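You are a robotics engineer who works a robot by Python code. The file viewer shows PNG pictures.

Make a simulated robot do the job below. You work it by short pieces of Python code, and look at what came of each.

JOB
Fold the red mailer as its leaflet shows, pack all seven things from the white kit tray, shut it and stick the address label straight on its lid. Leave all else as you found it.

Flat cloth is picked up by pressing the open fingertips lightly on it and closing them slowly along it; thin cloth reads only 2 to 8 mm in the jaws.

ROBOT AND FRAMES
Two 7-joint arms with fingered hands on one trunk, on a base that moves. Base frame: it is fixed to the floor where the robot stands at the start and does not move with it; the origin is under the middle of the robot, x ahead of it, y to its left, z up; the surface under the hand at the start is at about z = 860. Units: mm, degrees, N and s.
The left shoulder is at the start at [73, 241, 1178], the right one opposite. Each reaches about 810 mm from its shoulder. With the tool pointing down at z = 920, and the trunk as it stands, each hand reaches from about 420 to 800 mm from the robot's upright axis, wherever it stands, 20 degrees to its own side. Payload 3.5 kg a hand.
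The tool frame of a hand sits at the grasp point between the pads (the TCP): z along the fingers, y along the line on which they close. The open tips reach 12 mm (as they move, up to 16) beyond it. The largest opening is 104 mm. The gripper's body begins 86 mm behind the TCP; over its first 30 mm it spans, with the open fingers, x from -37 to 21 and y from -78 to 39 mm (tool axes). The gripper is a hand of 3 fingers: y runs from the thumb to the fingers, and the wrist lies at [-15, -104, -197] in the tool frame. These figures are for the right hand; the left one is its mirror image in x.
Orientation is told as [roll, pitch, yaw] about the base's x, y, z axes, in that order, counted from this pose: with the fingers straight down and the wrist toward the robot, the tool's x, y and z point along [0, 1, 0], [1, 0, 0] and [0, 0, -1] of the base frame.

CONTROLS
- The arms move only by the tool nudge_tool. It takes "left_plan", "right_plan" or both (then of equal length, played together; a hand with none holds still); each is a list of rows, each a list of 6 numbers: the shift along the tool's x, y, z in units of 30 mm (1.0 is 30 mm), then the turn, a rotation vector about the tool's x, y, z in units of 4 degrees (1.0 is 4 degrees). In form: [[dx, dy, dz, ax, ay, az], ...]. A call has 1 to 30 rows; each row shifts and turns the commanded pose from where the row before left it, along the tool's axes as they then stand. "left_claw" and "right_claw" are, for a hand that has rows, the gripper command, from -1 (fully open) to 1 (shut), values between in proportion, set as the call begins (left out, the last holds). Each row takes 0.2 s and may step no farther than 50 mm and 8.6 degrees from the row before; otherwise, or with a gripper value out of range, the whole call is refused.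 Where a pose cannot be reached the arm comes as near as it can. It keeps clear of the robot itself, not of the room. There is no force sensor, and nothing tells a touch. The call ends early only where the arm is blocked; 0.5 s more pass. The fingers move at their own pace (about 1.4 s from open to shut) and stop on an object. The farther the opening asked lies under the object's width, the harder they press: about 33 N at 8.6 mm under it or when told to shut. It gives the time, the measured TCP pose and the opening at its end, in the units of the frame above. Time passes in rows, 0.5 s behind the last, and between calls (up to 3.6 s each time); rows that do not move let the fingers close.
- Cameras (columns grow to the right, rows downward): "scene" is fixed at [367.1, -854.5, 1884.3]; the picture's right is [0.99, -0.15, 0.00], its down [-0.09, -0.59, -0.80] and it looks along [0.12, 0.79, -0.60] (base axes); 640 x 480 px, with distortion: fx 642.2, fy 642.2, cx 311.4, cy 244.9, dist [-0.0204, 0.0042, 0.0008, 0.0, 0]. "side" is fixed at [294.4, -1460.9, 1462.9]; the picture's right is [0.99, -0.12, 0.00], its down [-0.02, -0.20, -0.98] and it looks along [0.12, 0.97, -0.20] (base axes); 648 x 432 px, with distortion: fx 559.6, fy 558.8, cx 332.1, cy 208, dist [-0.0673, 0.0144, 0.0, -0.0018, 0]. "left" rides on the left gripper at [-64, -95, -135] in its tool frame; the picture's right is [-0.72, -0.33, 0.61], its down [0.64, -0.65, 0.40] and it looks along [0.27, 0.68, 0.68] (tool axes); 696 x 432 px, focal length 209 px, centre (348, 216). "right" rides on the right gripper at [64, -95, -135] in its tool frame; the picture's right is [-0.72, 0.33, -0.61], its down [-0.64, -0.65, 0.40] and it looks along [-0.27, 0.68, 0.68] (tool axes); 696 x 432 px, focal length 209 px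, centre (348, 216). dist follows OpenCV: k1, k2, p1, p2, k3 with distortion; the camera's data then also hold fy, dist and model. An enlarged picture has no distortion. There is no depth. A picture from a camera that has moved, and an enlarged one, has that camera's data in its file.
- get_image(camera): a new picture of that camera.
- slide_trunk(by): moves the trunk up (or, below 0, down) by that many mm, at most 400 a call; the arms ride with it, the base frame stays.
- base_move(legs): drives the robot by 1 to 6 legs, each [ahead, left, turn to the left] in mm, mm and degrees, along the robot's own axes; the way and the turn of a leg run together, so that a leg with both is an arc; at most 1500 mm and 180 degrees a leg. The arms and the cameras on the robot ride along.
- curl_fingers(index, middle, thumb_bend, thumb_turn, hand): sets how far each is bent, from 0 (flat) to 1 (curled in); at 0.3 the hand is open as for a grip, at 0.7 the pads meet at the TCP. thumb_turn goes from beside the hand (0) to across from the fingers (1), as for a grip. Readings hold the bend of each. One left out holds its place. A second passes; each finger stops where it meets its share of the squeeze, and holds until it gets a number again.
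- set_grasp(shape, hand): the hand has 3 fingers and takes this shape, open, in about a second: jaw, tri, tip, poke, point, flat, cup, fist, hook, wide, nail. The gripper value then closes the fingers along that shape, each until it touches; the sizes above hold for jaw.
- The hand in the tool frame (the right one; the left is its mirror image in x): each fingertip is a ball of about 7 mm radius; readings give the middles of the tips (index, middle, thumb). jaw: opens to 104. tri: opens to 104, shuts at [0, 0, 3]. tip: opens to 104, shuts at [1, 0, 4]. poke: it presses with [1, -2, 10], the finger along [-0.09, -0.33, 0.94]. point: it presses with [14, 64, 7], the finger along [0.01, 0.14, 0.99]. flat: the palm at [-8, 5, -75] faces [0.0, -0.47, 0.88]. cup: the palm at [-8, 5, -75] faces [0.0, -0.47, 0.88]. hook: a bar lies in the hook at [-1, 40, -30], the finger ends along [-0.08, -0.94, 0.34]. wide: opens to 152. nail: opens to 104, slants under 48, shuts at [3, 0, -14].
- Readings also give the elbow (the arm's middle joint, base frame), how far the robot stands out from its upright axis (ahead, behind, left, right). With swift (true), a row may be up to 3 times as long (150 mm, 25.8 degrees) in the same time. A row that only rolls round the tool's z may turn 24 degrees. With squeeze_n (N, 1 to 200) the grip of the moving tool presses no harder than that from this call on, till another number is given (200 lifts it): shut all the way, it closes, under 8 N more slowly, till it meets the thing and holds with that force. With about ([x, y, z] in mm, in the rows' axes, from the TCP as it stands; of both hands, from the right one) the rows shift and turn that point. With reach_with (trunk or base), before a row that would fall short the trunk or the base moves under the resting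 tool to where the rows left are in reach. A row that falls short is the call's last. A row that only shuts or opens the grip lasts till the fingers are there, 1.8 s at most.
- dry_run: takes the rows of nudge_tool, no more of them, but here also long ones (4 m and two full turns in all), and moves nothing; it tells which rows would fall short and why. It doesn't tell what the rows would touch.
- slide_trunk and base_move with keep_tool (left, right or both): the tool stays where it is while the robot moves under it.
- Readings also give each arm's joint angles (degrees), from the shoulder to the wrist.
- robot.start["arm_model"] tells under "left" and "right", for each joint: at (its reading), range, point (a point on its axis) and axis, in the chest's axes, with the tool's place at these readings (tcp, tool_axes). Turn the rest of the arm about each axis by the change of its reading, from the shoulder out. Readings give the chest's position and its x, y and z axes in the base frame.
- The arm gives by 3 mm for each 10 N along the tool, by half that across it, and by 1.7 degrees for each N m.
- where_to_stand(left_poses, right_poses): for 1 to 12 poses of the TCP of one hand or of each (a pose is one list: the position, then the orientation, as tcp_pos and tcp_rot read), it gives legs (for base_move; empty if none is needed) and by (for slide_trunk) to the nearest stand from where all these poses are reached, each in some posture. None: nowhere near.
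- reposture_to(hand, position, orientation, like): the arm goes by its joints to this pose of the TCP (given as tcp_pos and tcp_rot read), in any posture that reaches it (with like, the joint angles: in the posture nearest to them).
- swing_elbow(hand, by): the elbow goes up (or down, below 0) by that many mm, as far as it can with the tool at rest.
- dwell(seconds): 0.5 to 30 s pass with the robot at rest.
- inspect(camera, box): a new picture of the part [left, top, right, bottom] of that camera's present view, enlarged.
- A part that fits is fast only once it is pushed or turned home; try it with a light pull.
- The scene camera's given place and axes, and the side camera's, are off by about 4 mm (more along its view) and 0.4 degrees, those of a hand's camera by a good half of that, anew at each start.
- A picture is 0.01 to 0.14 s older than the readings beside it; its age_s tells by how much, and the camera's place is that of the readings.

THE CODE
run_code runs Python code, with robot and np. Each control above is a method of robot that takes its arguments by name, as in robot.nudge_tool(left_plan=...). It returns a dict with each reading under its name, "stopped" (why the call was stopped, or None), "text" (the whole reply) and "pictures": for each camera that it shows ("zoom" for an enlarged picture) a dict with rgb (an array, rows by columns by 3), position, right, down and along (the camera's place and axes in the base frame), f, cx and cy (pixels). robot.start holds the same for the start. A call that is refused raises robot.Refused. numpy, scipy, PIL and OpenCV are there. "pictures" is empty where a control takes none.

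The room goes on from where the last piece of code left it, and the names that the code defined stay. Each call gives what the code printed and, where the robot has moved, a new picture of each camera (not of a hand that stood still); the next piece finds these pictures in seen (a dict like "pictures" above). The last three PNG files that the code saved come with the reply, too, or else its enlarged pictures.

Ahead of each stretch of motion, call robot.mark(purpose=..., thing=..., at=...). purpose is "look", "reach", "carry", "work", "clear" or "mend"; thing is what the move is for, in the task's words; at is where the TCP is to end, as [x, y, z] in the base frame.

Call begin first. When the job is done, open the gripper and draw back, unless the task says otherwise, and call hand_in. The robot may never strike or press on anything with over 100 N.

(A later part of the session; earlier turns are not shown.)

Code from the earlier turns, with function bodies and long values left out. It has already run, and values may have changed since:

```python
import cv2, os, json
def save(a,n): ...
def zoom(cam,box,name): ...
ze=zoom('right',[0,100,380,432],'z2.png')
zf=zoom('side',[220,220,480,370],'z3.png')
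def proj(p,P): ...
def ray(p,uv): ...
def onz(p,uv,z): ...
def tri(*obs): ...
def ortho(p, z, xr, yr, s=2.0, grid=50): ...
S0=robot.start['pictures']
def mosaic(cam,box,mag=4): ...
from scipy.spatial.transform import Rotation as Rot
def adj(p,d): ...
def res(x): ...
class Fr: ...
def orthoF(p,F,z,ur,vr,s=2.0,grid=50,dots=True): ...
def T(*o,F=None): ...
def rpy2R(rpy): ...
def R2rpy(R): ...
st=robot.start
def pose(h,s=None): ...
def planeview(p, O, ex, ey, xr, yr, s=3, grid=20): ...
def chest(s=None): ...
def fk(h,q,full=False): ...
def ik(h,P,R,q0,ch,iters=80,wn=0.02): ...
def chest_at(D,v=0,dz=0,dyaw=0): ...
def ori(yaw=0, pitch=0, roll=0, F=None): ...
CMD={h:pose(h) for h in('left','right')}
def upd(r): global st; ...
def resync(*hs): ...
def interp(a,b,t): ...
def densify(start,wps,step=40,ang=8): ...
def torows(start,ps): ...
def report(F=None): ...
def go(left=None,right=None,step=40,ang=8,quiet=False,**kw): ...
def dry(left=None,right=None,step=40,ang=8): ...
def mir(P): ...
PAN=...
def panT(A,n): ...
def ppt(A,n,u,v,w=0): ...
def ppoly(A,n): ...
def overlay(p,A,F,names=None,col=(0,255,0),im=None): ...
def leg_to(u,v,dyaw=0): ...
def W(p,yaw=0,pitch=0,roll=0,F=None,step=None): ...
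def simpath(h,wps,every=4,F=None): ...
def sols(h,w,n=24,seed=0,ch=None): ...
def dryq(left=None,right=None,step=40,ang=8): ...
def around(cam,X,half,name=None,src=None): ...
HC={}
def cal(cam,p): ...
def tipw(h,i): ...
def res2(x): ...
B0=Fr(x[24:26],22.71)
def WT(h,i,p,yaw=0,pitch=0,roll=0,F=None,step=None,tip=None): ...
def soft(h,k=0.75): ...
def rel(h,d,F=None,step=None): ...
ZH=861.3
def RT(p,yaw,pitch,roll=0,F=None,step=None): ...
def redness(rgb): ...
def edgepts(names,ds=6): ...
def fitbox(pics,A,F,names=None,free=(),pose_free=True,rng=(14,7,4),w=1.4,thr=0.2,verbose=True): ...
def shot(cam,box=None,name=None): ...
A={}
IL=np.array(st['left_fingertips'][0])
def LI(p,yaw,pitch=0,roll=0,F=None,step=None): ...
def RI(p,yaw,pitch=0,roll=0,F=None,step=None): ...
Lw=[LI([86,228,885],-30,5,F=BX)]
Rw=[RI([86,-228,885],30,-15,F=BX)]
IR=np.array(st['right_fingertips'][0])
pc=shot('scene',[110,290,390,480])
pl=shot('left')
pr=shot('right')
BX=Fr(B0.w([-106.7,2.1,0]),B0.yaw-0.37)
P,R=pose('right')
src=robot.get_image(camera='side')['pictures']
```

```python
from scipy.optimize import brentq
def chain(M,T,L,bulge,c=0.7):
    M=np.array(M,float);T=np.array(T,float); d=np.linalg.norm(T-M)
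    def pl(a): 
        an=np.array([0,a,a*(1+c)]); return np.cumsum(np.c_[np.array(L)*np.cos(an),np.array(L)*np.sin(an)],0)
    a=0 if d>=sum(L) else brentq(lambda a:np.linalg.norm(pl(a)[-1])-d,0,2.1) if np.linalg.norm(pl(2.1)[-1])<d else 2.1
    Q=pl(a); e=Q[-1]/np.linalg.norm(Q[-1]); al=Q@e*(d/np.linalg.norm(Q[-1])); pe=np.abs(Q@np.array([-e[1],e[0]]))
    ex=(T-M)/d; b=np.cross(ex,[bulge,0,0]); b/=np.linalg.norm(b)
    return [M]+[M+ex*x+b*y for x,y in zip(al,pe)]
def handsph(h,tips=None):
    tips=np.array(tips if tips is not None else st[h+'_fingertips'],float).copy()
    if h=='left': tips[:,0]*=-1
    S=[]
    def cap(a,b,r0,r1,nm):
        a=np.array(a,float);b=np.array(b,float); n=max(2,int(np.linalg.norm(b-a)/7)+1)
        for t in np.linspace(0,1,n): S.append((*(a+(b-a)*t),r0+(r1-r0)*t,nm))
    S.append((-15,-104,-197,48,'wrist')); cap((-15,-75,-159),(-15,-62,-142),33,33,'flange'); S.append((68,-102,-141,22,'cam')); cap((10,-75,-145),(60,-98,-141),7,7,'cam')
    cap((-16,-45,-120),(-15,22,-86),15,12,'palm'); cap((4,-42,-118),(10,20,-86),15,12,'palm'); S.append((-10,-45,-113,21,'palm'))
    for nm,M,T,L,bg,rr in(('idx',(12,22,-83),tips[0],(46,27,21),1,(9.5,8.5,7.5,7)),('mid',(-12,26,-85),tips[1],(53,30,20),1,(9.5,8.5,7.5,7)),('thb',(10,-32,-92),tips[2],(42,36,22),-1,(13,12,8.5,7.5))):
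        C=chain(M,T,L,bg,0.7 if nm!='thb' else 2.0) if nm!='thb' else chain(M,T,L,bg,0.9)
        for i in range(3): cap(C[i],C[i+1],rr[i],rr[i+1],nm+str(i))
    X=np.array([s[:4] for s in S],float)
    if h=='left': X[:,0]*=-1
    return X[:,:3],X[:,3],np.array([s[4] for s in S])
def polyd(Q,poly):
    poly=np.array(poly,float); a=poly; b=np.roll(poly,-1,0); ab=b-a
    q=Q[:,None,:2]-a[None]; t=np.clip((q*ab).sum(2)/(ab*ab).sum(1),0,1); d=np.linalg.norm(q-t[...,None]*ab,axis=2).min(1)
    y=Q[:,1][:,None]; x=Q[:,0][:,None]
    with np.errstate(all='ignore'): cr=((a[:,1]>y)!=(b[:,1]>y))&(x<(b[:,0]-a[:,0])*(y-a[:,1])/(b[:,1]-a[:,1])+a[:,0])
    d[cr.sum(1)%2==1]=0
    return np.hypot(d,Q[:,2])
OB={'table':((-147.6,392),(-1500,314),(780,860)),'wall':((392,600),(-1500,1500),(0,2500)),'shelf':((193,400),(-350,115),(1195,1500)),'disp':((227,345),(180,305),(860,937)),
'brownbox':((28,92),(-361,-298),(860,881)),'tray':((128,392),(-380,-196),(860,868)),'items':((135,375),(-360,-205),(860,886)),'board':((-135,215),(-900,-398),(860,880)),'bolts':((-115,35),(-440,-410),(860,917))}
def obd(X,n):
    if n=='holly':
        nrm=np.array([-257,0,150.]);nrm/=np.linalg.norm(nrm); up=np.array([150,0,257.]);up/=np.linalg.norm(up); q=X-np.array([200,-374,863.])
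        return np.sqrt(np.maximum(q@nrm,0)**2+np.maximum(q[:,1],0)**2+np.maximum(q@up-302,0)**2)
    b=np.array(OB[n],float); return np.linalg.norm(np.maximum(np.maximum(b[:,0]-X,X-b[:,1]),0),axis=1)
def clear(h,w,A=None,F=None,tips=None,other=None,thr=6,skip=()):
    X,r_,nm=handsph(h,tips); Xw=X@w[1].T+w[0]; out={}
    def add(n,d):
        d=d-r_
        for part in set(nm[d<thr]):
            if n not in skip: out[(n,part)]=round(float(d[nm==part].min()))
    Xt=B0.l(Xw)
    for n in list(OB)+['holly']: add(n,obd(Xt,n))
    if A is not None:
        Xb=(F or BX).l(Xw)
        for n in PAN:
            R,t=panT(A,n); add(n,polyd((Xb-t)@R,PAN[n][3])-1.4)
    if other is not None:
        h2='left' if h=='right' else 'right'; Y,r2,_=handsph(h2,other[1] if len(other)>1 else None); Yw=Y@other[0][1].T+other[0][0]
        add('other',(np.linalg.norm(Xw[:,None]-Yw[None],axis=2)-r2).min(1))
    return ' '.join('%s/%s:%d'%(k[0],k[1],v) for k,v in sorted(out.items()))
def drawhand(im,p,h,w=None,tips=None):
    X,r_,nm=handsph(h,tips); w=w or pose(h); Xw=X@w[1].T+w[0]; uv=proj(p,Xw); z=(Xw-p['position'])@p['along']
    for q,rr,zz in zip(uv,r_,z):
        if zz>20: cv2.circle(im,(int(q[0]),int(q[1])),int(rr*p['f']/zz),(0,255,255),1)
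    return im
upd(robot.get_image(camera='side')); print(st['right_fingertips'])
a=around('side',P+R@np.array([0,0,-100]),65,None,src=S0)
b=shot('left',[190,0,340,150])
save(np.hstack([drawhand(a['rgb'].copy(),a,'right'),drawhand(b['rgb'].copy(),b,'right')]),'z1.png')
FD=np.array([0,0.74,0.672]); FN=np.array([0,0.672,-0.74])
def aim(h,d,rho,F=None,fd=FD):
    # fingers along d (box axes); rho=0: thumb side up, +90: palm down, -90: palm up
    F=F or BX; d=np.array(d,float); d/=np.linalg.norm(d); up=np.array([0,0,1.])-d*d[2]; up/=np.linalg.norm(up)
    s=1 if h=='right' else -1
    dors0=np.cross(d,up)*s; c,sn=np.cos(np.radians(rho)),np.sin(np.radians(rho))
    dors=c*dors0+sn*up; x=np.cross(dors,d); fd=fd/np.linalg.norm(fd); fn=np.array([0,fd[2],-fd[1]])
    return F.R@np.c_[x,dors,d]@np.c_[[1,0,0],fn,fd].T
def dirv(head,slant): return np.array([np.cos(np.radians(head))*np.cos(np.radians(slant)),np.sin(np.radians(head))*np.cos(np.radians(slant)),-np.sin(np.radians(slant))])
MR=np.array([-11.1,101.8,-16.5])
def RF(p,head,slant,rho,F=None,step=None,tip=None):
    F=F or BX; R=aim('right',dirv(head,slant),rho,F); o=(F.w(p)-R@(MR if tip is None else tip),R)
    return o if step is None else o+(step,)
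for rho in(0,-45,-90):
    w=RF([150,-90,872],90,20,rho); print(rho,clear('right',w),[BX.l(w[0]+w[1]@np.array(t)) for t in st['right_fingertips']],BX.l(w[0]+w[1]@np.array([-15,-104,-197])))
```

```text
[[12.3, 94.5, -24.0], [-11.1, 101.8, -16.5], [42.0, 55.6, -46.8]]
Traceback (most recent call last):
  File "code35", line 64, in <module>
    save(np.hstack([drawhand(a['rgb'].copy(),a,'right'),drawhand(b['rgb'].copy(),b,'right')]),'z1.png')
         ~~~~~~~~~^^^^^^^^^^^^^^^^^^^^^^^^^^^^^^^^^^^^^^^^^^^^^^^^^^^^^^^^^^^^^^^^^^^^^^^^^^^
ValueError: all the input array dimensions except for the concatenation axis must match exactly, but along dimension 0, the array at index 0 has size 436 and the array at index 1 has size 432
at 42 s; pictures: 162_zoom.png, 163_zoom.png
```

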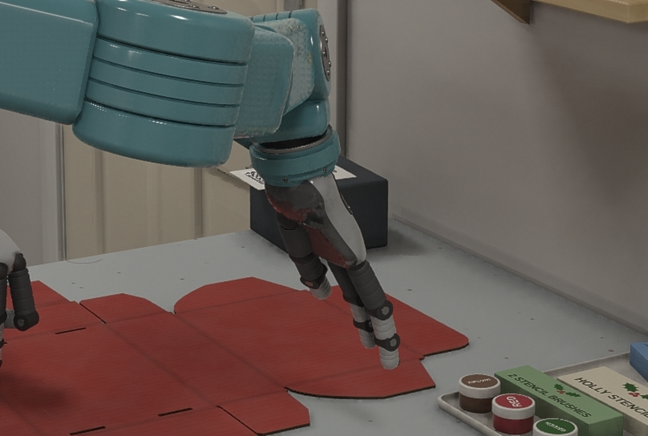

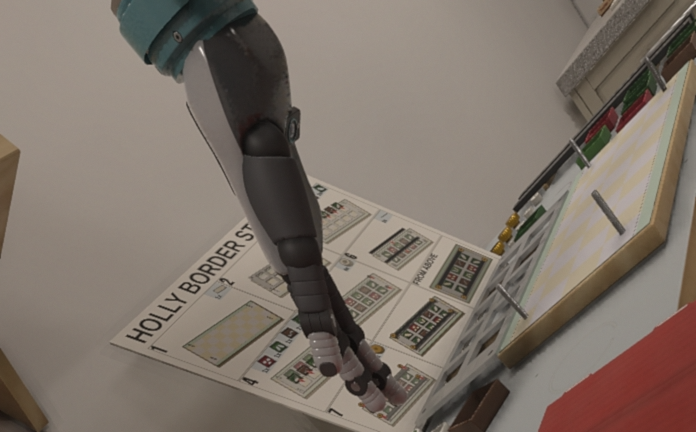

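```python
def hs(*ims):
    h=min(i.shape[0] for i in ims); return np.hstack([i[:h] for i in ims])
save(hs(drawhand(a['rgb'].copy(),a,'right'),drawhand(b['rgb'].copy(),b,'right')),'z1.png')
FD=np.array([0,0.74,0.672])
def aim(h,d,rho,F=None,fd=FD):
    F=F or BX; d=np.array(d,float); d/=np.linalg.norm(d); up=np.array([0,0,1.])-d*d[2]; up/=np.linalg.norm(up)
    s=1 if h=='right' else -1
    dors0=np.cross(d,up)*s; c,sn=np.cos(np.radians(rho)),np.sin(np.radians(rho))
    dors=c*dors0+sn*up; x=np.cross(dors,d); fd=fd/np.linalg.norm(fd); fn=np.array([0,fd[2],-fd[1]])
    return F.R@np.c_[x,dors,d]@np.c_[[1,0,0],fn,fd].T
def dirv(head,slant): return np.array([np.cos(np.radians(head))*np.cos(np.radians(slant)),np.sin(np.radians(head))*np.cos(np.radians(slant)),-np.sin(np.radians(slant))])
MR=np.array([-11.1,101.8,-16.5])
def RF(p,head,slant,rho,F=None,step=None,tip=None):
    F=F or BX; R=aim('right',dirv(head,slant),rho,F); o=(F.w(p)-R@(MR if tip is None else tip),R)
    return o if step is None else o+(step,)
for rho in(0,-45,-90):
    w=RF([150,-90,872],90,20,rho); print(rho,clear('right',w),[BX.l(w[0]+w[1]@np.array(t)) for t in st['right_fingertips']],BX.l(w[0]+w[1]@np.array([-15,-104,-197])))
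    Rw=[RF([150,-215,915],60,45,rho/2+20),RF([150,-205,885],90,22,rho),RF([150,-90,872],90,20,rho)]
    simpath('right',Rw,every=5); dryq(right=Rw)
```

```text
0 table/mid2:5 [array([150.6, -91.8, 897.6]), array([150., -90., 872.]), array([ 141.4, -123.1,  940.6])] [ 145.3 -348.5  961.9]
  0 e 0 m 38 [ 78  59 -87 106  75 -68  46] elb [-266. -478. 1230.] wr [ -62. -291. 1184.]
  5 e 0 m 52 [ 57  63 -73  92 112 -49  16] elb [-305. -491. 1188.] wr [ -61. -383. 1105.]
  10 e 23 m 3 [  62   24  -56    5  122 -106  -35] elb [-192. -336. 1139.] wr [  21. -453. 1000.]
  13 e 1 m 10 [ 57  16 -47  12 116 -95 -29] elb [-195. -296. 1113.] wr [  35. -348.  963.]
right hand would fall short: row 11 (row 11: the arm is stretched; short by 8.0 mm and 5.0 degrees; the last pose is in reach with the trunk moved by -100.0 mm; with reach_with the robot looks for a place from which the rows are in reach)
-45 table/mid2:5 [array([167. , -94.3, 890.7]), array([150., -90., 872.]), array([ 181.4, -126.4,  931.7])] [ 143.9 -347.   966.2]
  0 e 0 m 38 [ 79  58 -87 106  75 -70  49] elb [-262. -475. 1231.] wr [ -59. -287. 1188.]
  5 e 0 m 48 [ 64  62 -75  96 102 -54  42] elb [-295. -490. 1201.] wr [ -54. -362. 1140.]
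  10 e 0 m 36 [ 50  48 -57  63 128 -74  25] elb [-274. -445. 1137.] wr [  -7. -428. 1054.]
  15 e 2 m 12 [  56   20  -42   14  119 -100   17] elb [-199. -317. 1117.] wr [  33. -383.  975.]
  16 e 0 m 20 [ 53  18 -39  22 118 -95  21] elb [-208. -311. 1101.] wr [  35. -346.  966.]
right hand would fall short: row 14 (row 14: the arm is stretched; short by 7.0 mm and 5.0 degrees; another posture of the arm reaches the last pose; with reach_with the robot looks for a place from which the rows are in reach)
-90 table/mid2:5 [array([ 173.4, -100. ,  875. ]), array([150., -90., 872.]), array([ 203.1, -138.3,  898.8])] [ 146.1 -345.6  970.1]
  0 e 0 m 39 [ 79  57 -87 105  76 -72  50] elb [-259. -473. 1232.] wr [ -56. -285. 1190.]
  5 e 0 m 49 [ 67  61 -76  95  99 -59  54] elb [-283. -484. 1207.] wr [ -41. -352. 1160.]
  10 e 0 m 43 [ 50  59 -62  86 121 -53  57] elb [-302. -479. 1164.] wr [ -45. -392. 1096.]
  15 e 0 m 27 [ 52  36 -45  38 127 -88  61] elb [-238. -394. 1119.] wr [  21. -443. 1024.]
  20 e 0 m 21 [ 52  17 -31  23 116 -90  67] elb [-209. -309. 1099.] wr [  37. -345.  970.]
right hand would fall short: row 18 (row 18: the arm is stretched; short by 12.0 mm and 7.0 degrees; another posture of the arm reaches the last pose; with reach_with the robot looks for a place from which the rows are in reach)
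at 42 s; pictures: scene, side, z1.png
```

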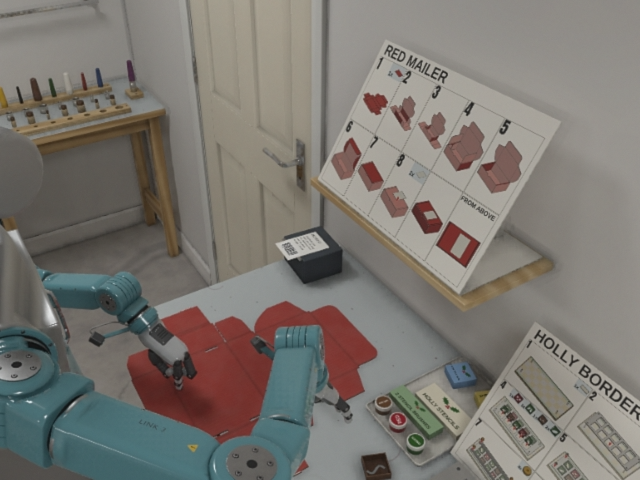

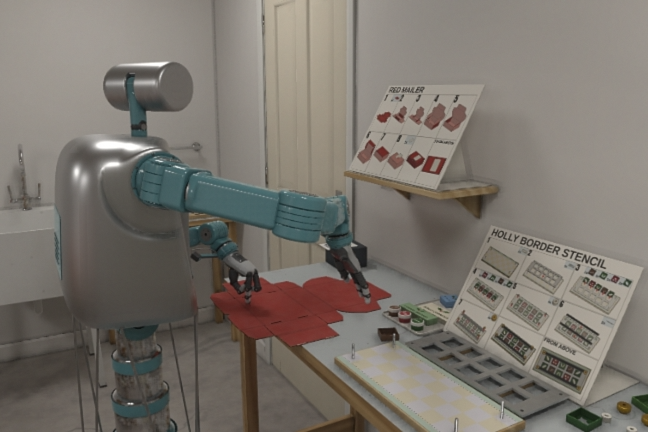

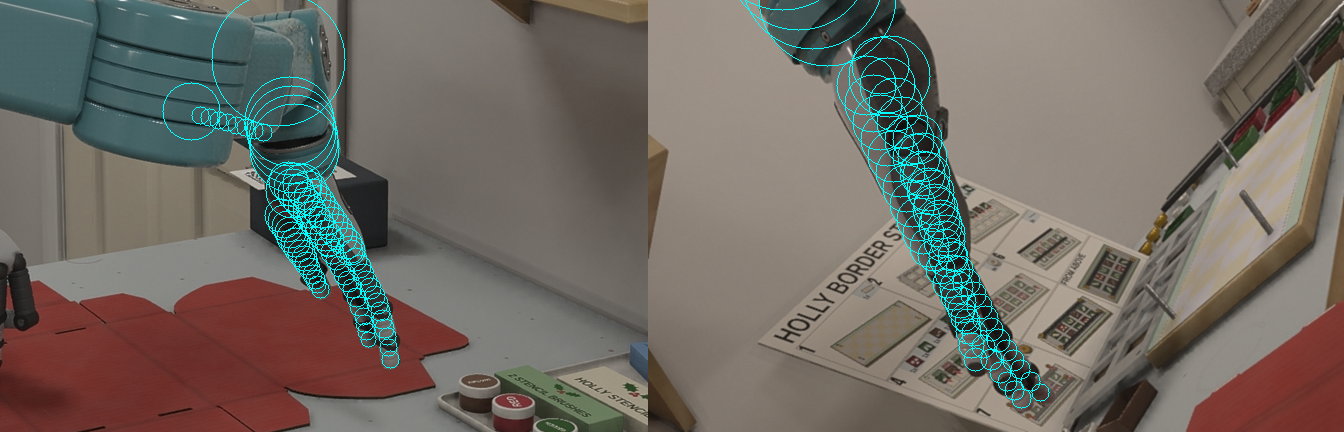

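```python
Rw=[RF([135,-215,915],50,48,-15),RF([128,-203,888],75,27,-75)]
test=Rw+[RF([140,-95,873],78,21,-75)]
for w in densify(CMD['right'],Rw)[::3]+[Rw[-1]]: print('>',clear('right',w,{},thr=12))
if dryq(right=test):
    r=go(right=Rw,quiet=True); soft('right',.3)
    robot.mark(purpose="work",thing="red mailer blank, tipped over the table's edge",at=[float(v) for v in BX.w([-64,25,866])])
    r=go(left=[LI([-63.5,25,872],-60,10,F=BX),LI([-63,25,863.3],-60,10,F=BX,step=2.2)])
    a=shot('side',[205,250,415,370],'z1.png')
```

```text
> 
> 
> 
> 
> 
> 
> 
every row is in reach
left tcp [-170.    31.9  868.7] err [-1.7  2.7  2.6] [-0.   0.1 -0.2] w 0.0 tips [-171.1   31.2  866.2] [-167.4   45.3  914.4] [-181.1   37.6  908.2] q [ 10  29 -46 122  31 -56  -8]
right tcp [   4.4 -218.6  987.1] err [-0.4  0.2 -1.5] [-0.3  0.2  0. ] w 0.0 tips [  38.7 -214.2  893.7] [  20.4 -202.7  880.9] [  55.9 -251.7  928.1] q [ 44  53 -60  68 150 -61  60]
at 47 s; pictures: scene, right, left, side, z1.png
```

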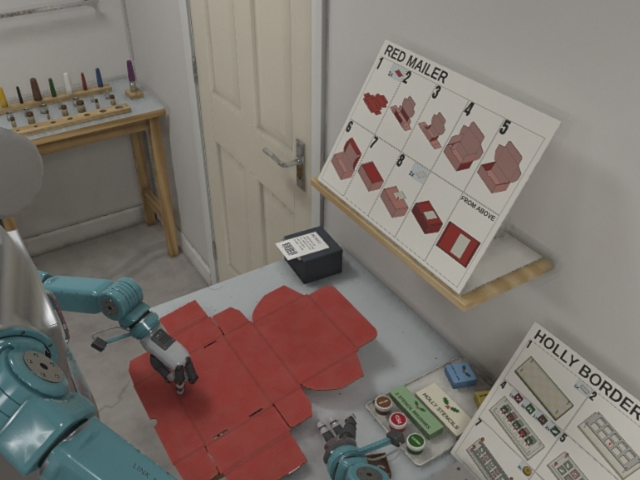

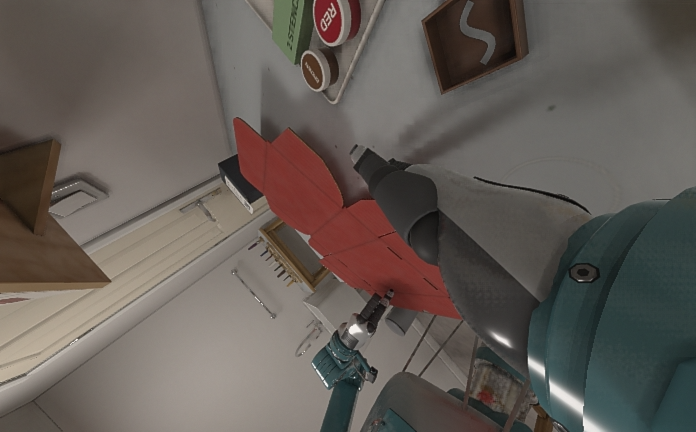

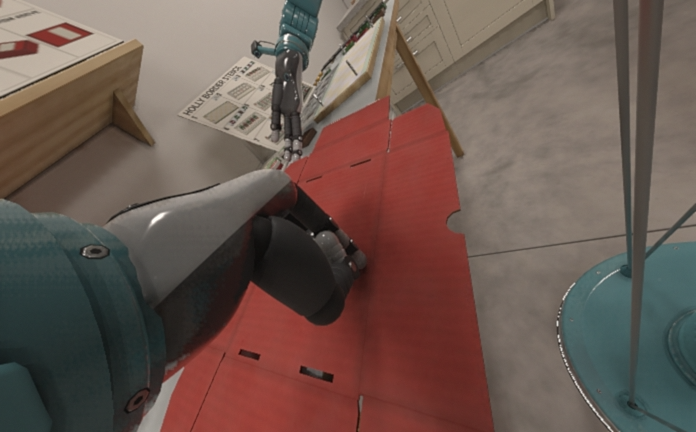

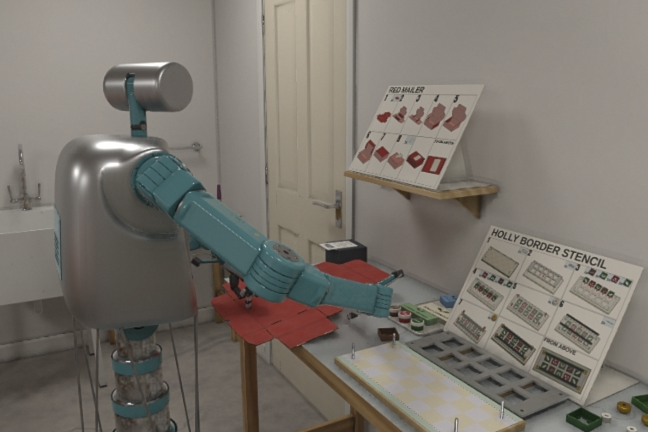

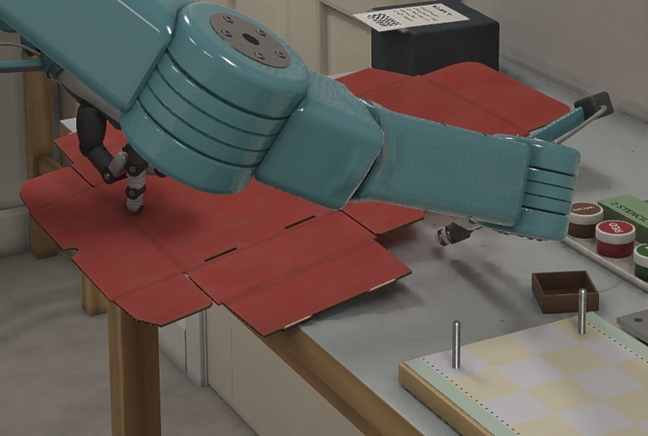

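```python
print(st['right_fingertips'],st['right_bend'],st['right_shape'])
def panT(A,n):
    par,p,a,_=PAN[n]
    if par is None:
        Ri=Rot.from_rotvec(np.radians(A.get('tilt',0))*np.array([0,-1.,0])).as_matrix(); p=np.array([A.get('piv',-41),0,-1.4])
        return Ri,np.array([0,0,ZH])+p-Ri@p
    R,t=panT(A,par); p=np.array([*p,0.]); Ri=Rot.from_rotvec(np.radians(A.get(n,0))*np.array([*a,0.])).as_matrix()
    return R@Ri, t+R@(p-Ri@p)
pc=shot('scene',[110,270,400,480]); pl=shot('left'); pr=shot('right')
A1,F1=fitbox([pc,pl,pr],dict(tilt=9),BX,free=['tilt','back','lid'],rng=(20,10,5))
save(overlay(pc,A1,F1),'z1.png')
print(ppt(A1,'back',140,-110,-1.4),ppt(A1,'flapR',200,-160,-1.4))
```

```text
[[11.4, 95.9, -24.3], [-10.7, 106.4, -18.7], [41.0, 57.5, -47.4]] [0.0, 0.0, 0.7, 0.0] flat
n [277, 113, 151] med 0.89 centre [-106.     2.2] dyaw -0.39 {'tilt': np.float64(10.2), 'back': np.float64(0.3), 'lid': np.float64(-1.9)}
[ 137.1 -110.   892.3] [ 196.3 -160.   901.4]
at 47 s; pictures: z1.png
```

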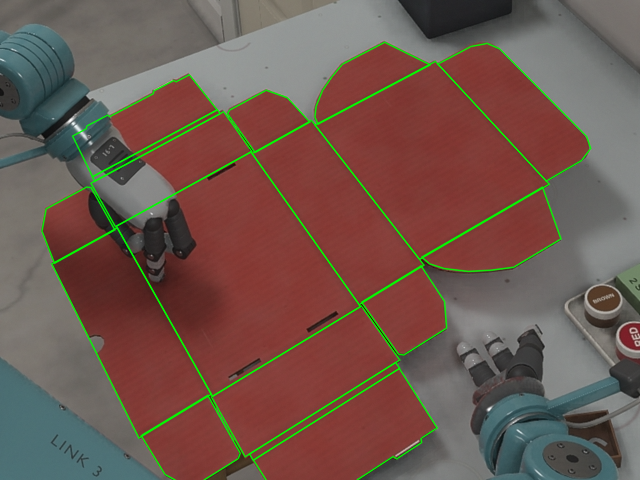

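```python
BX=Fr(B0.w([-106.2,2.2,0]),B0.yaw-0.39); MR=np.array(st['right_fingertips'][1])
Rw=[RF([140,-198,879],80,19,-96),RF([150,-150,873],82,16,-100,step=20),RF([151,-92,871],82,15,-100,step=20)]
for w in densify(CMD['right'],Rw)[1:]: print('>',clear('right',w,A1,thr=4))
dryq(right=Rw)
def backpt(th,r_=74,off=8.6,v=-92):
    t=np.radians(th); return [74.5+r_*np.cos(t)+off*np.sin(t),v,ZH+r_*np.sin(t)-off*np.cos(t)]
Lh=LI([15,0,865.5],-90,10,-20,F=BX)
print('L hold', BX.l(Lh[0]+Lh[1]@np.array([15,-104,-197])), clear('left',Lh,{}))
def backw(th): 
    return RF(backpt(th),np.interp(th,[15,60,90,130],[82,86,90,92]),np.interp(th,[15,45,130],[15,12,12]),np.interp(th,[15,40,90,130],[-100,-90,-45,-10]))
for th in(20,30,45,60,75,90,105,120,130):
    print(th,clear('right',backw(th),dict(back=th),thr=3,other=(Lh,)),' || L:',clear('left',Lh,dict(back=th),thr=3,skip=('base','table')))
dryq(right=Rw+[backw(t) for t in range(20,131,10)],left=[LI([-63,25,885],-60,10,F=BX),Lh])
```

```text
> 
> 
> 
> bolts/wrist:0
> bolts/wrist:-6
> bolts/wrist:-3
> eBR/mid0:1 eBR/mid1:1
> eBR/mid0:-3 eBR/mid1:1 flapR/idx0:3 flapR/idx1:3 flapR/thb1:2 flapR/thb2:-1
every row is in reach
L hold [  92.   137.5 1027.7] base/idx2:-4 table/idx2:-1
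20 back/mid1:-4 back/mid2:-4 eBR/mid0:1 eBR/mid1:-2 eBR/mid2:-1 flapR/idx0:-1 flapR/idx1:-7 flapR/idx2:-3 flapR/mid1:-7 flapR/mid2:-7 flapR/thb1:3 flapR/thb2:-7 lid/mid1:-2 lid/mid2:-3  || L: 
30 back/mid1:-3 back/mid2:-3 eBR/mid1:0 eBR/mid2:0 flapR/idx0:-3 flapR/idx1:-6 flapR/idx2:0 flapR/mid1:-8 flapR/mid2:-6 flapR/thb1:-2 flapR/thb2:-4 lid/mid1:-2 lid/mid2:-3  || L: 
45 back/mid1:-1 back/mid2:-1 eBR/mid1:1 eBR/mid2:1 flapR/idx0:-2 flapR/idx1:-2 flapR/mid0:2 flapR/mid1:-8 flapR/mid2:-5 flapR/thb1:0 flapR/thb2:0 lid/mid1:-2 lid/mid2:-3  || L: 
60 back/mid1:1 back/mid2:1 eBR/mid1:3 eBR/mid2:3 flapR/idx0:0 flapR/idx1:0 flapR/mid0:-1 flapR/mid1:-8 flapR/mid2:-4 flapR/thb1:1 lid/mid1:-1 lid/mid2:-2  || L: 
75 back/mid1:2 back/mid2:2 flapR/mid0:-2 flapR/mid1:-5 flapR/mid2:-3 lid/mid1:0 lid/mid2:-1  || L: flapL/flange:-5 flapL/wrist:-23 lid/flange:-5 lid/wrist:-8
90 back/mid2:2 flapR/mid0:0 flapR/mid1:-2 flapR/mid2:-1 lid/mid1:1 lid/mid2:0  || L: flapL/flange:-28 flapL/wrist:-32 lid/flange:-33 lid/palm:-12 lid/wrist:-12
105 back/mid2:2 flapR/mid0:2 flapR/mid1:0 flapR/mid2:0 lid/mid1:2 lid/mid2:0  || L: back/mid0:-5 flapL/cam:-8 flapL/flange:3 lid/cam:-7 lid/flange:-1 lid/mid0:-9 lid/palm:-15 lid/thb0:-2
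120 back/mid2:2 flapR/mid1:1 flapR/mid2:1 lid/mid2:0  || L: back/idx0:1 back/mid0:-9 back/mid1:0 back/mid2:-3 back/thb0:-2 flapL/cam:-20 lid/cam:-2 lid/idx0:-9 lid/mid0:-2 lid/palm:2 lid/thb0:-13
130 back/mid2:2 flapR/mid1:2 flapR/mid2:1 lid/mid2:0  || L: back/idx0:-7 back/idx1:-3 back/mid0:-9 back/mid1:-9 back/mid2:-6 back/thb0:-8 back/thb1:-8 back/thb2:0 lid/idx0:-9 lid/idx1:-2 lid/thb0:-12 lid/thb1:-8 lid/thb2:0
every row is in reach
at 47 s; pictures: scene, side
```

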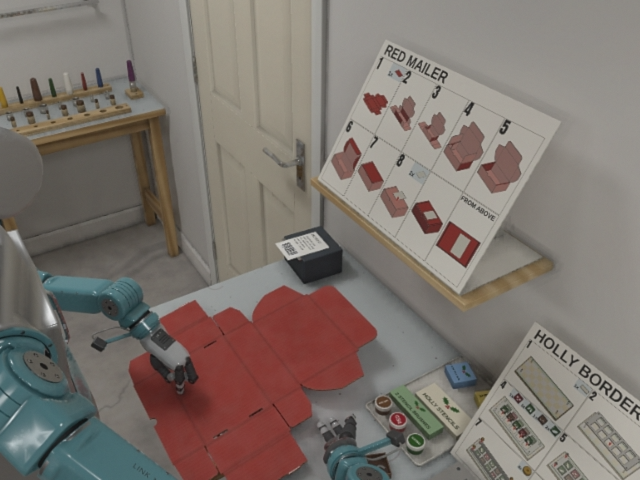

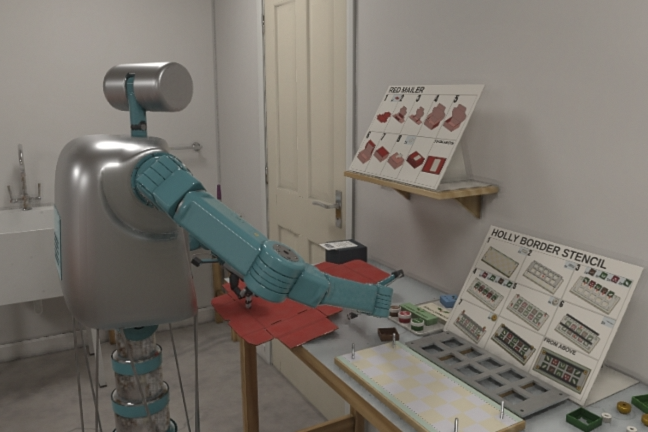

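```python
Rs=pose('right',robot.start)[1]; zeA=adj(ze,np.r_[Rs@HC['right'][:3],Rs@HC['right'][3:]]); zfA=cal('side',zf)
print('far bolt',T((zeA,(518,292)),(zfA,(432,313))),'near bolt',T((zeA,(525,367)),(zfA,(330,338))))
print('board corner',T((zeA,(497,390)),(zfA,(287,370))))
OB.pop('bolts'); 
for nm,o in(('bolt1',T((zeA,(518,292)),(zfA,(432,313)))[0]),('bolt2',T((zeA,(525,367)),(zfA,(330,338)))[0])): OB[nm]=((o[0]-4,o[0]+4),(o[1]-4,o[1]+4),(860,o[2]+1))
Rw=[RF([138,-175,876],79,22,-92,step=15),RF([143,-135,872],81,18,-98,step=15),RF([145,-92,870.5],82,16,-100,step=15)]
for w in densify(CMD['right'],Rw)[1:]: print('>',clear('right',w,A1,thr=8))
def backw(th): 
    return RF(backpt(th,67),np.interp(th,[15,60,90,130],[82,86,90,92]),np.interp(th,[15,45,130],[16,12,12]),np.interp(th,[15,40,90,130],[-100,-90,-45,-15]))
for roll in(22,32):
  Lh=LI([12,-5,865.5],-90,10,roll,F=BX)
  print('L hold', BX.l(Lh[0]+Lh[1]@np.array([15,-104,-197])), clear('left',Lh,{}))
  for th in(30,60,90,105,115,125):
    print(th,clear('right',backw(th),dict(back=th),thr=0,other=(Lh,)),' || L:',clear('left',Lh,dict(back=th),thr=3,skip=('base','table')))
```

```text
far bolt (array([  16. , -415. ,  914.6]), [0.4, 0.4]) near bolt (array([ -94.7, -414.1,  915.1]), [1.2, 1.2])
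board corner (array([-124.7, -385.2,  878.2]), [0.8, 0.8])
> 
> 
> eBR/mid1:5 eBR/mid2:6 table/mid2:8
> eBR/mid0:6 eBR/mid1:3 eBR/mid2:5 table/mid2:6
> eBR/mid0:2 eBR/mid1:1 eBR/mid2:6 table/mid2:5
> eBR/mid0:-3 eBR/mid1:-3 eBR/mid2:7 table/idx2:7 table/mid2:4
> eBR/mid0:-6 eBR/mid1:-4 eBR/mid2:8 flapR/idx1:8 flapR/thb2:6 table/idx2:7 table/mid2:4
> back/mid1:6 eBR/mid0:-8 eBR/mid1:-3 eBR/palm:7 flapR/idx0:5 flapR/idx1:4 flapR/mid1:7 flapR/thb1:4 flapR/thb2:0 table/idx2:6 table/mid2:4
L hold [ -39.3  132.5 1037.6] base/idx2:-4 table/idx2:-1
30 back/mid1:-7 back/mid2:-7 eBR/mid0:-2 eBR/mid1:-7 eBR/mid2:-6 flapR/idx1:-4 flapR/idx2:0 flapR/mid1:-3 flapR/mid2:-3 flapR/thb2:-3 lid/mid1:-2 lid/mid2:-3  || L: 
60 back/mid1:-4 back/mid2:-4 eBR/mid1:-3 eBR/mid2:-3 flapR/mid1:-4 flapR/mid2:-4 lid/mid1:-1 lid/mid2:-2  || L: 
90 back/mid1:-1 back/mid2:-1 flapR/mid1:-1 flapR/mid2:-1 lid/mid2:0  || L: 
105   || L: 
115   || L: flapL/flange:-3 flapL/wrist:-19 lid/flange:-4 lid/wrist:-10 tuck/wrist:-6
125   || L: flapL/flange:-28 flapL/wrist:-35 lid/flange:-34 lid/palm:-11 lid/wrist:-21 tuck/flange:2 tuck/wrist:-16
L hold [ -68.4  132.5 1026. ] base/idx2:-4 table/idx2:-1
30 back/mid1:-7 back/mid2:-7 eBR/mid0:-2 eBR/mid1:-7 eBR/mid2:-6 flapR/idx1:-4 flapR/idx2:0 flapR/mid1:-3 flapR/mid2:-3 flapR/thb2:-3 lid/mid1:-2 lid/mid2:-3  || L: 
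60 back/mid1:-4 back/mid2:-4 eBR/mid1:-3 eBR/mid2:-3 flapR/mid1:-4 flapR/mid2:-4 lid/mid1:-1 lid/mid2:-2  || L: 
90 back/mid1:-1 back/mid2:-1 flapR/mid1:-1 flapR/mid2:-1 lid/mid2:0  || L: 
105   || L: 
115   || L: 
125   || L: flapL/flange:-9 flapL/wrist:-20 lid/flange:-10 lid/wrist:-14 tuck/wrist:-10
at 47 s; pictures: none, as the robot has not moved
```

```python
Rw=[RF([143,-175,876],81,22,-92,step=15),RF([149,-135,872],84,18,-98,step=15),RF([149,-92,871],86,16,-100,step=15)]
for w in densify(CMD['right'],Rw)[2:]: print('>',clear('right',w,A1,thr=3))
Lw=[LI([-61,24,882],-63,10,2,F=BX,step=8),LI([0,0,893],-90,10,28,F=BX),LI([12,-3,876],-90,10,28,F=BX,step=8),LI([12,-3,865.5],-90,10,28,F=BX,step=3.5)]
if dryq(right=Rw) and dryq(left=Lw):
    robot.mark(purpose="reach",thing="underside of the mailer's back wall",at=[float(v) for v in Rw[-1][0]])
    r=go(right=Rw)
    robot.mark(purpose="work",thing="base of the red mailer, held down",at=[float(v) for v in Lw[-1][0]])
    r=go(left=Lw); print(st['left_fingertips'],st['right_fingertips'])
    pc=shot('scene',[110,240,400,480]); pl=shot('left'); pr=shot('right')
    A1,F1=fitbox([pc,pl,pr],dict(back=18),BX,free=['tilt','back','lid'],rng=(20,10,5))
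    save(overlay(pc,A1,F1),'z1.png')
```

```text
> 
> 
> 
> 
> eBR/mid1:3
> eBR/mid0:0 eBR/mid1:1 flapR/thb2:2
> eBR/mid0:-1 eBR/mid1:1 flapR/idx0:1 flapR/idx1:1 flapR/thb1:-2 flapR/thb2:-4
every row is in reach
every row is in reach
left tcp [-170.9   30.7  868.5] err [-2.6  1.4  2.4] [ 0.   0.1 -0.2] w 0.0 tips [-171.8   27.7  865.7] [-168.2   44.   914.2] [-181.9   36.3  908. ] q [ 10  29 -46 121  31 -56  -8]
right tcp [  64.2 -133.1  966.6] err [-0.1  0.5 -1.7] [-0.3 -0.   0.3] w 0.0 tips [  63.3 -103.9  871.4] [ 41.9 -91.  869.1] [  90.9 -147.2  887.1] q [ 50  22 -49  28 140 -82  74]
left tcp [-94.5  -0.1 875.1] err [-0.6 -0.2  6.2] [-0.4 -0.2 -0.3] w 0.0 tips [-95.1  -2.3 871.6] [-108.2   10.7  919.5] [-119.1   10.8  906.6] q [ 29  29 -60 108  45 -42 -47]
right tcp [  63.9 -134.1  965. ] err [-0.4 -0.5 -3.3] [-0.1 -0.1  0.1] w 0.0 tips [  63.3 -104.5  869.9] [ 42.7 -92.8 866.8] [  89.  -147.5  886.4] q [ 50  22 -49  28 140 -82  74]
[[-2.2, 1.6, 3.1], [8.8, -2.3, -46.8], [-6.9, -3.4, -40.7]] [[11.4, 95.9, -24.3], [-9.6, 106.3, -20.1], [39.1, 57.1, -46.9]]
n [210, 105, 102] med 1.03 centre [-105.3    2.6] dyaw 0.41 {'tilt': np.float64(-0.1), 'back': np.float64(14.8), 'lid': np.float64(-0.0)}
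at 53 s; pictures: scene, right, left, side, z1.png
```

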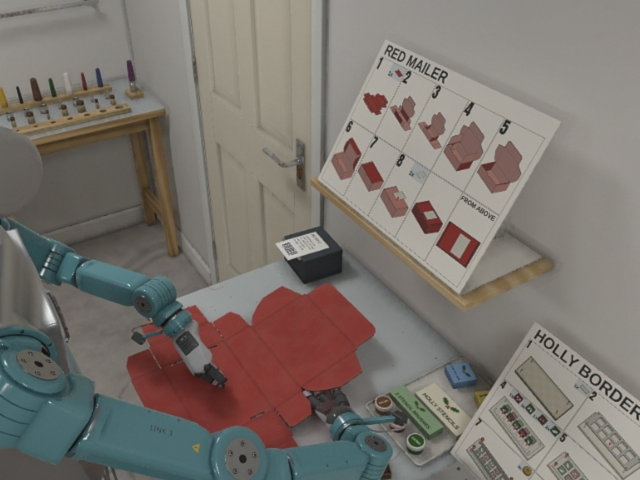

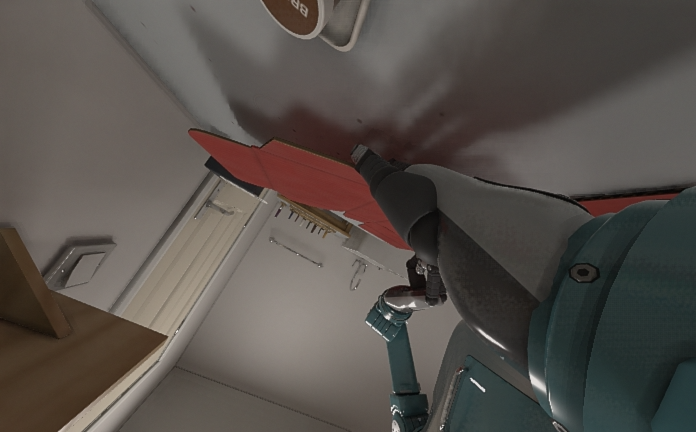

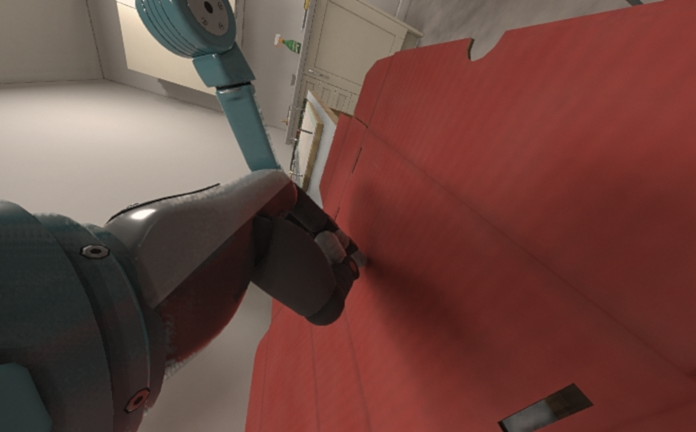

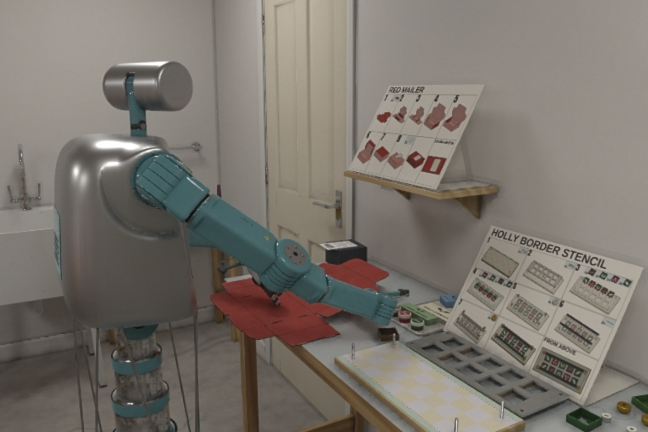

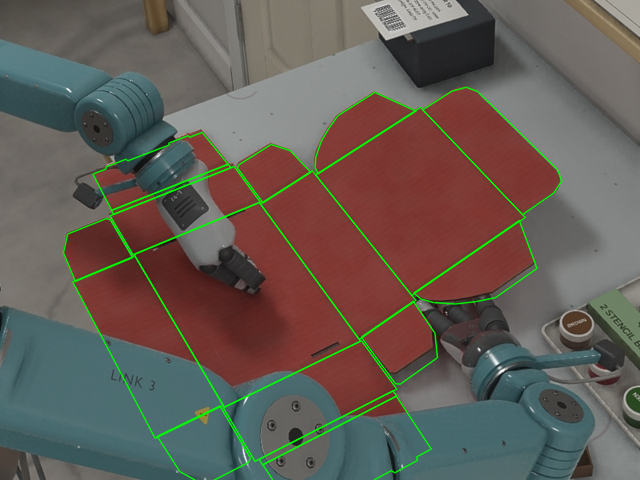

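```python
BX=F1; soft('right',.3)
def backw(th): 
    return RF(backpt(th,np.interp(th,[15,45],[72,67]),np.interp(th,[15,45,90],[11,11,8.6])),np.interp(th,[15,60,90,130],[86,87,90,92]),np.interp(th,[15,45,130],[16,12,12]),np.interp(th,[15,40,90,130],[-100,-90,-45,-15]))
robot.mark(purpose="work",thing="back wall of the red mailer, folded up",at=[float(v) for v in backw(112)[0]])
r=go(right=[backw(t) for t in range(23,66,7)]); print(st['left_fingertips'],st['right_fingertips'])
pc=shot('scene',[100,180,400,450]); pl=shot('left'); pr=shot('right')
A1,F1=fitbox([pc,pl,pr],dict(back=65,eBR=10,flapR=8),BX,free=['tilt','back','lid','eBR','flapR'],rng=(20,10,5))
save(overlay(pc,A1,F1),'z1.png')
```

```text
left tcp [-94.7   0.3 874. ] err [-0.9  0.3  5.1] [-0.3 -0.2 -0.3] w 0.0 tips [-95.9  -1.2 870.9] [-108.4   11.1  918.4] [-119.3   11.1  905.5] q [ 29  29 -60 108  45 -42 -47]
right tcp [ -15.2 -136.  1012.2] err [ 2.1 -0.8 -0.5] [-0.4 -0.8 -0.5] w 0.0 tips [ 29.6 -99.9 930.9] [  9.5 -91.4 916. ] [  50.3 -140.3  960.6] q [ 39  33 -42  57 138 -81  52]
[[-2.5, 1.1, 2.4], [8.8, -2.3, -46.8], [-6.9, -3.4, -40.7]] [[11.4, 95.9, -24.3], [-12.6, 106.2, -20.0], [40.3, 56.1, -47.0]]
n [236, 79, 76] med 0.78 centre [-107.3    1.2] dyaw 0.13 {'tilt': np.float64(1.0), 'back': np.float64(58.1), 'lid': np.float64(0.1), 'eBR': np.float64(-0.0), 'flapR': np.float64(3.3)}
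at 55 s; pictures: scene, right, side, z1.png
```

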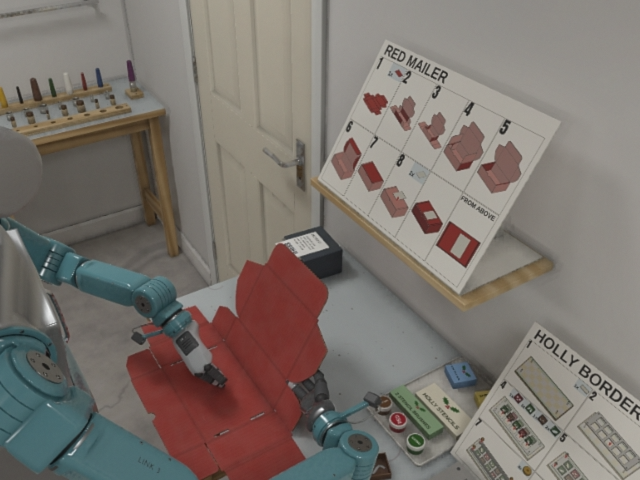

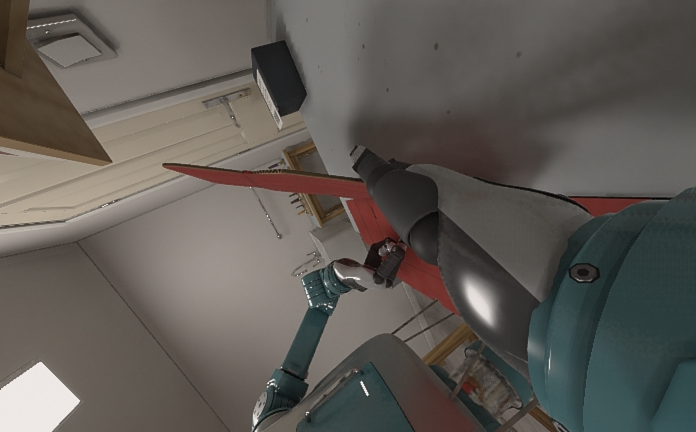

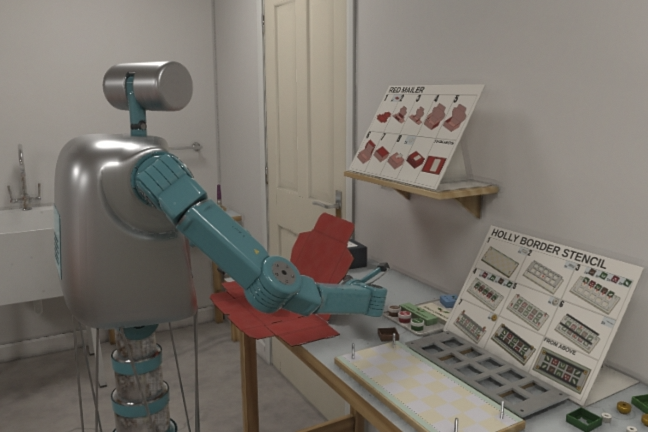

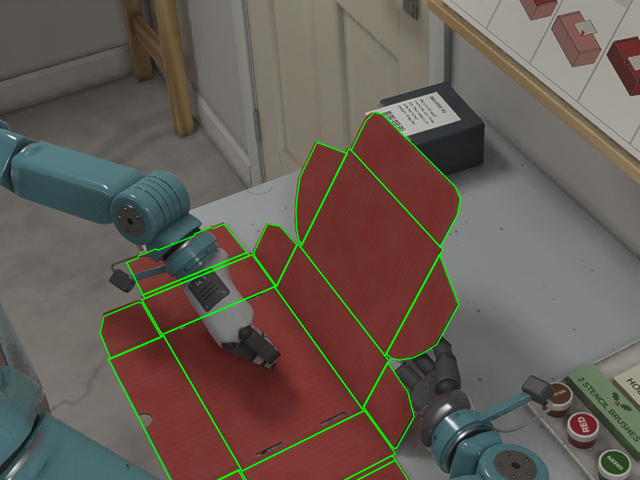

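```python
BX=Fr(B0.w([-106.8,1.5,0]),B0.yaw+0.15)
r=go(right=[backw(t) for t in (72,80,88,96,103,109,114)]); print(st['left_fingertips'],st['right_fingertips'])
pc=shot('scene',[70,160,400,450]); pl=shot('left'); pr=shot('right'); ps=shot('side',[190,180,400,370])
A1,F1=fitbox([pc,ps,pl,pr],dict(back=110),BX,free=['tilt','back','lid'],rng=(20,10,5))
save(hs(overlay(pc,A1,F1),overlay(ps,A1,F1)),'z1.png')
```

```text
left tcp [-94.4  -0.2 873.8] err [-0.5 -0.2  4.9] [-0.4 -0.2 -0.3] w 0.0 tips [-95.6  -1.7 870.7] [-108.1   10.7  918.2] [-119.    10.7  905.3] q [ 30  29 -60 108  45 -42 -47]
right tcp [-119.6 -146.2  987.8] err [1.8 0.6 0.8] [-0.3 -0.5 -0.5] w 0.0 tips [-41.3 -97.4 950.2] [-47.9 -91.4 927.7] [ -36.9 -134.6  989.3] q [ 29  40 -37  73 131 -83  16]
[[-2.5, 1.1, 2.4], [8.8, -2.3, -46.8], [-6.9, -3.4, -40.7]] [[11.4, 95.9, -24.3], [-10.0, 106.1, -19.6], [40.3, 56.1, -47.0]]
n [107, 130, 85, 112] med 1.1 centre [-108.6    0.7] dyaw -0.80 {'tilt': np.float64(-1.3), 'back': np.float64(96.9), 'lid': np.float64(17.8)}
at 57 s; pictures: scene, right, side, z1.png
```

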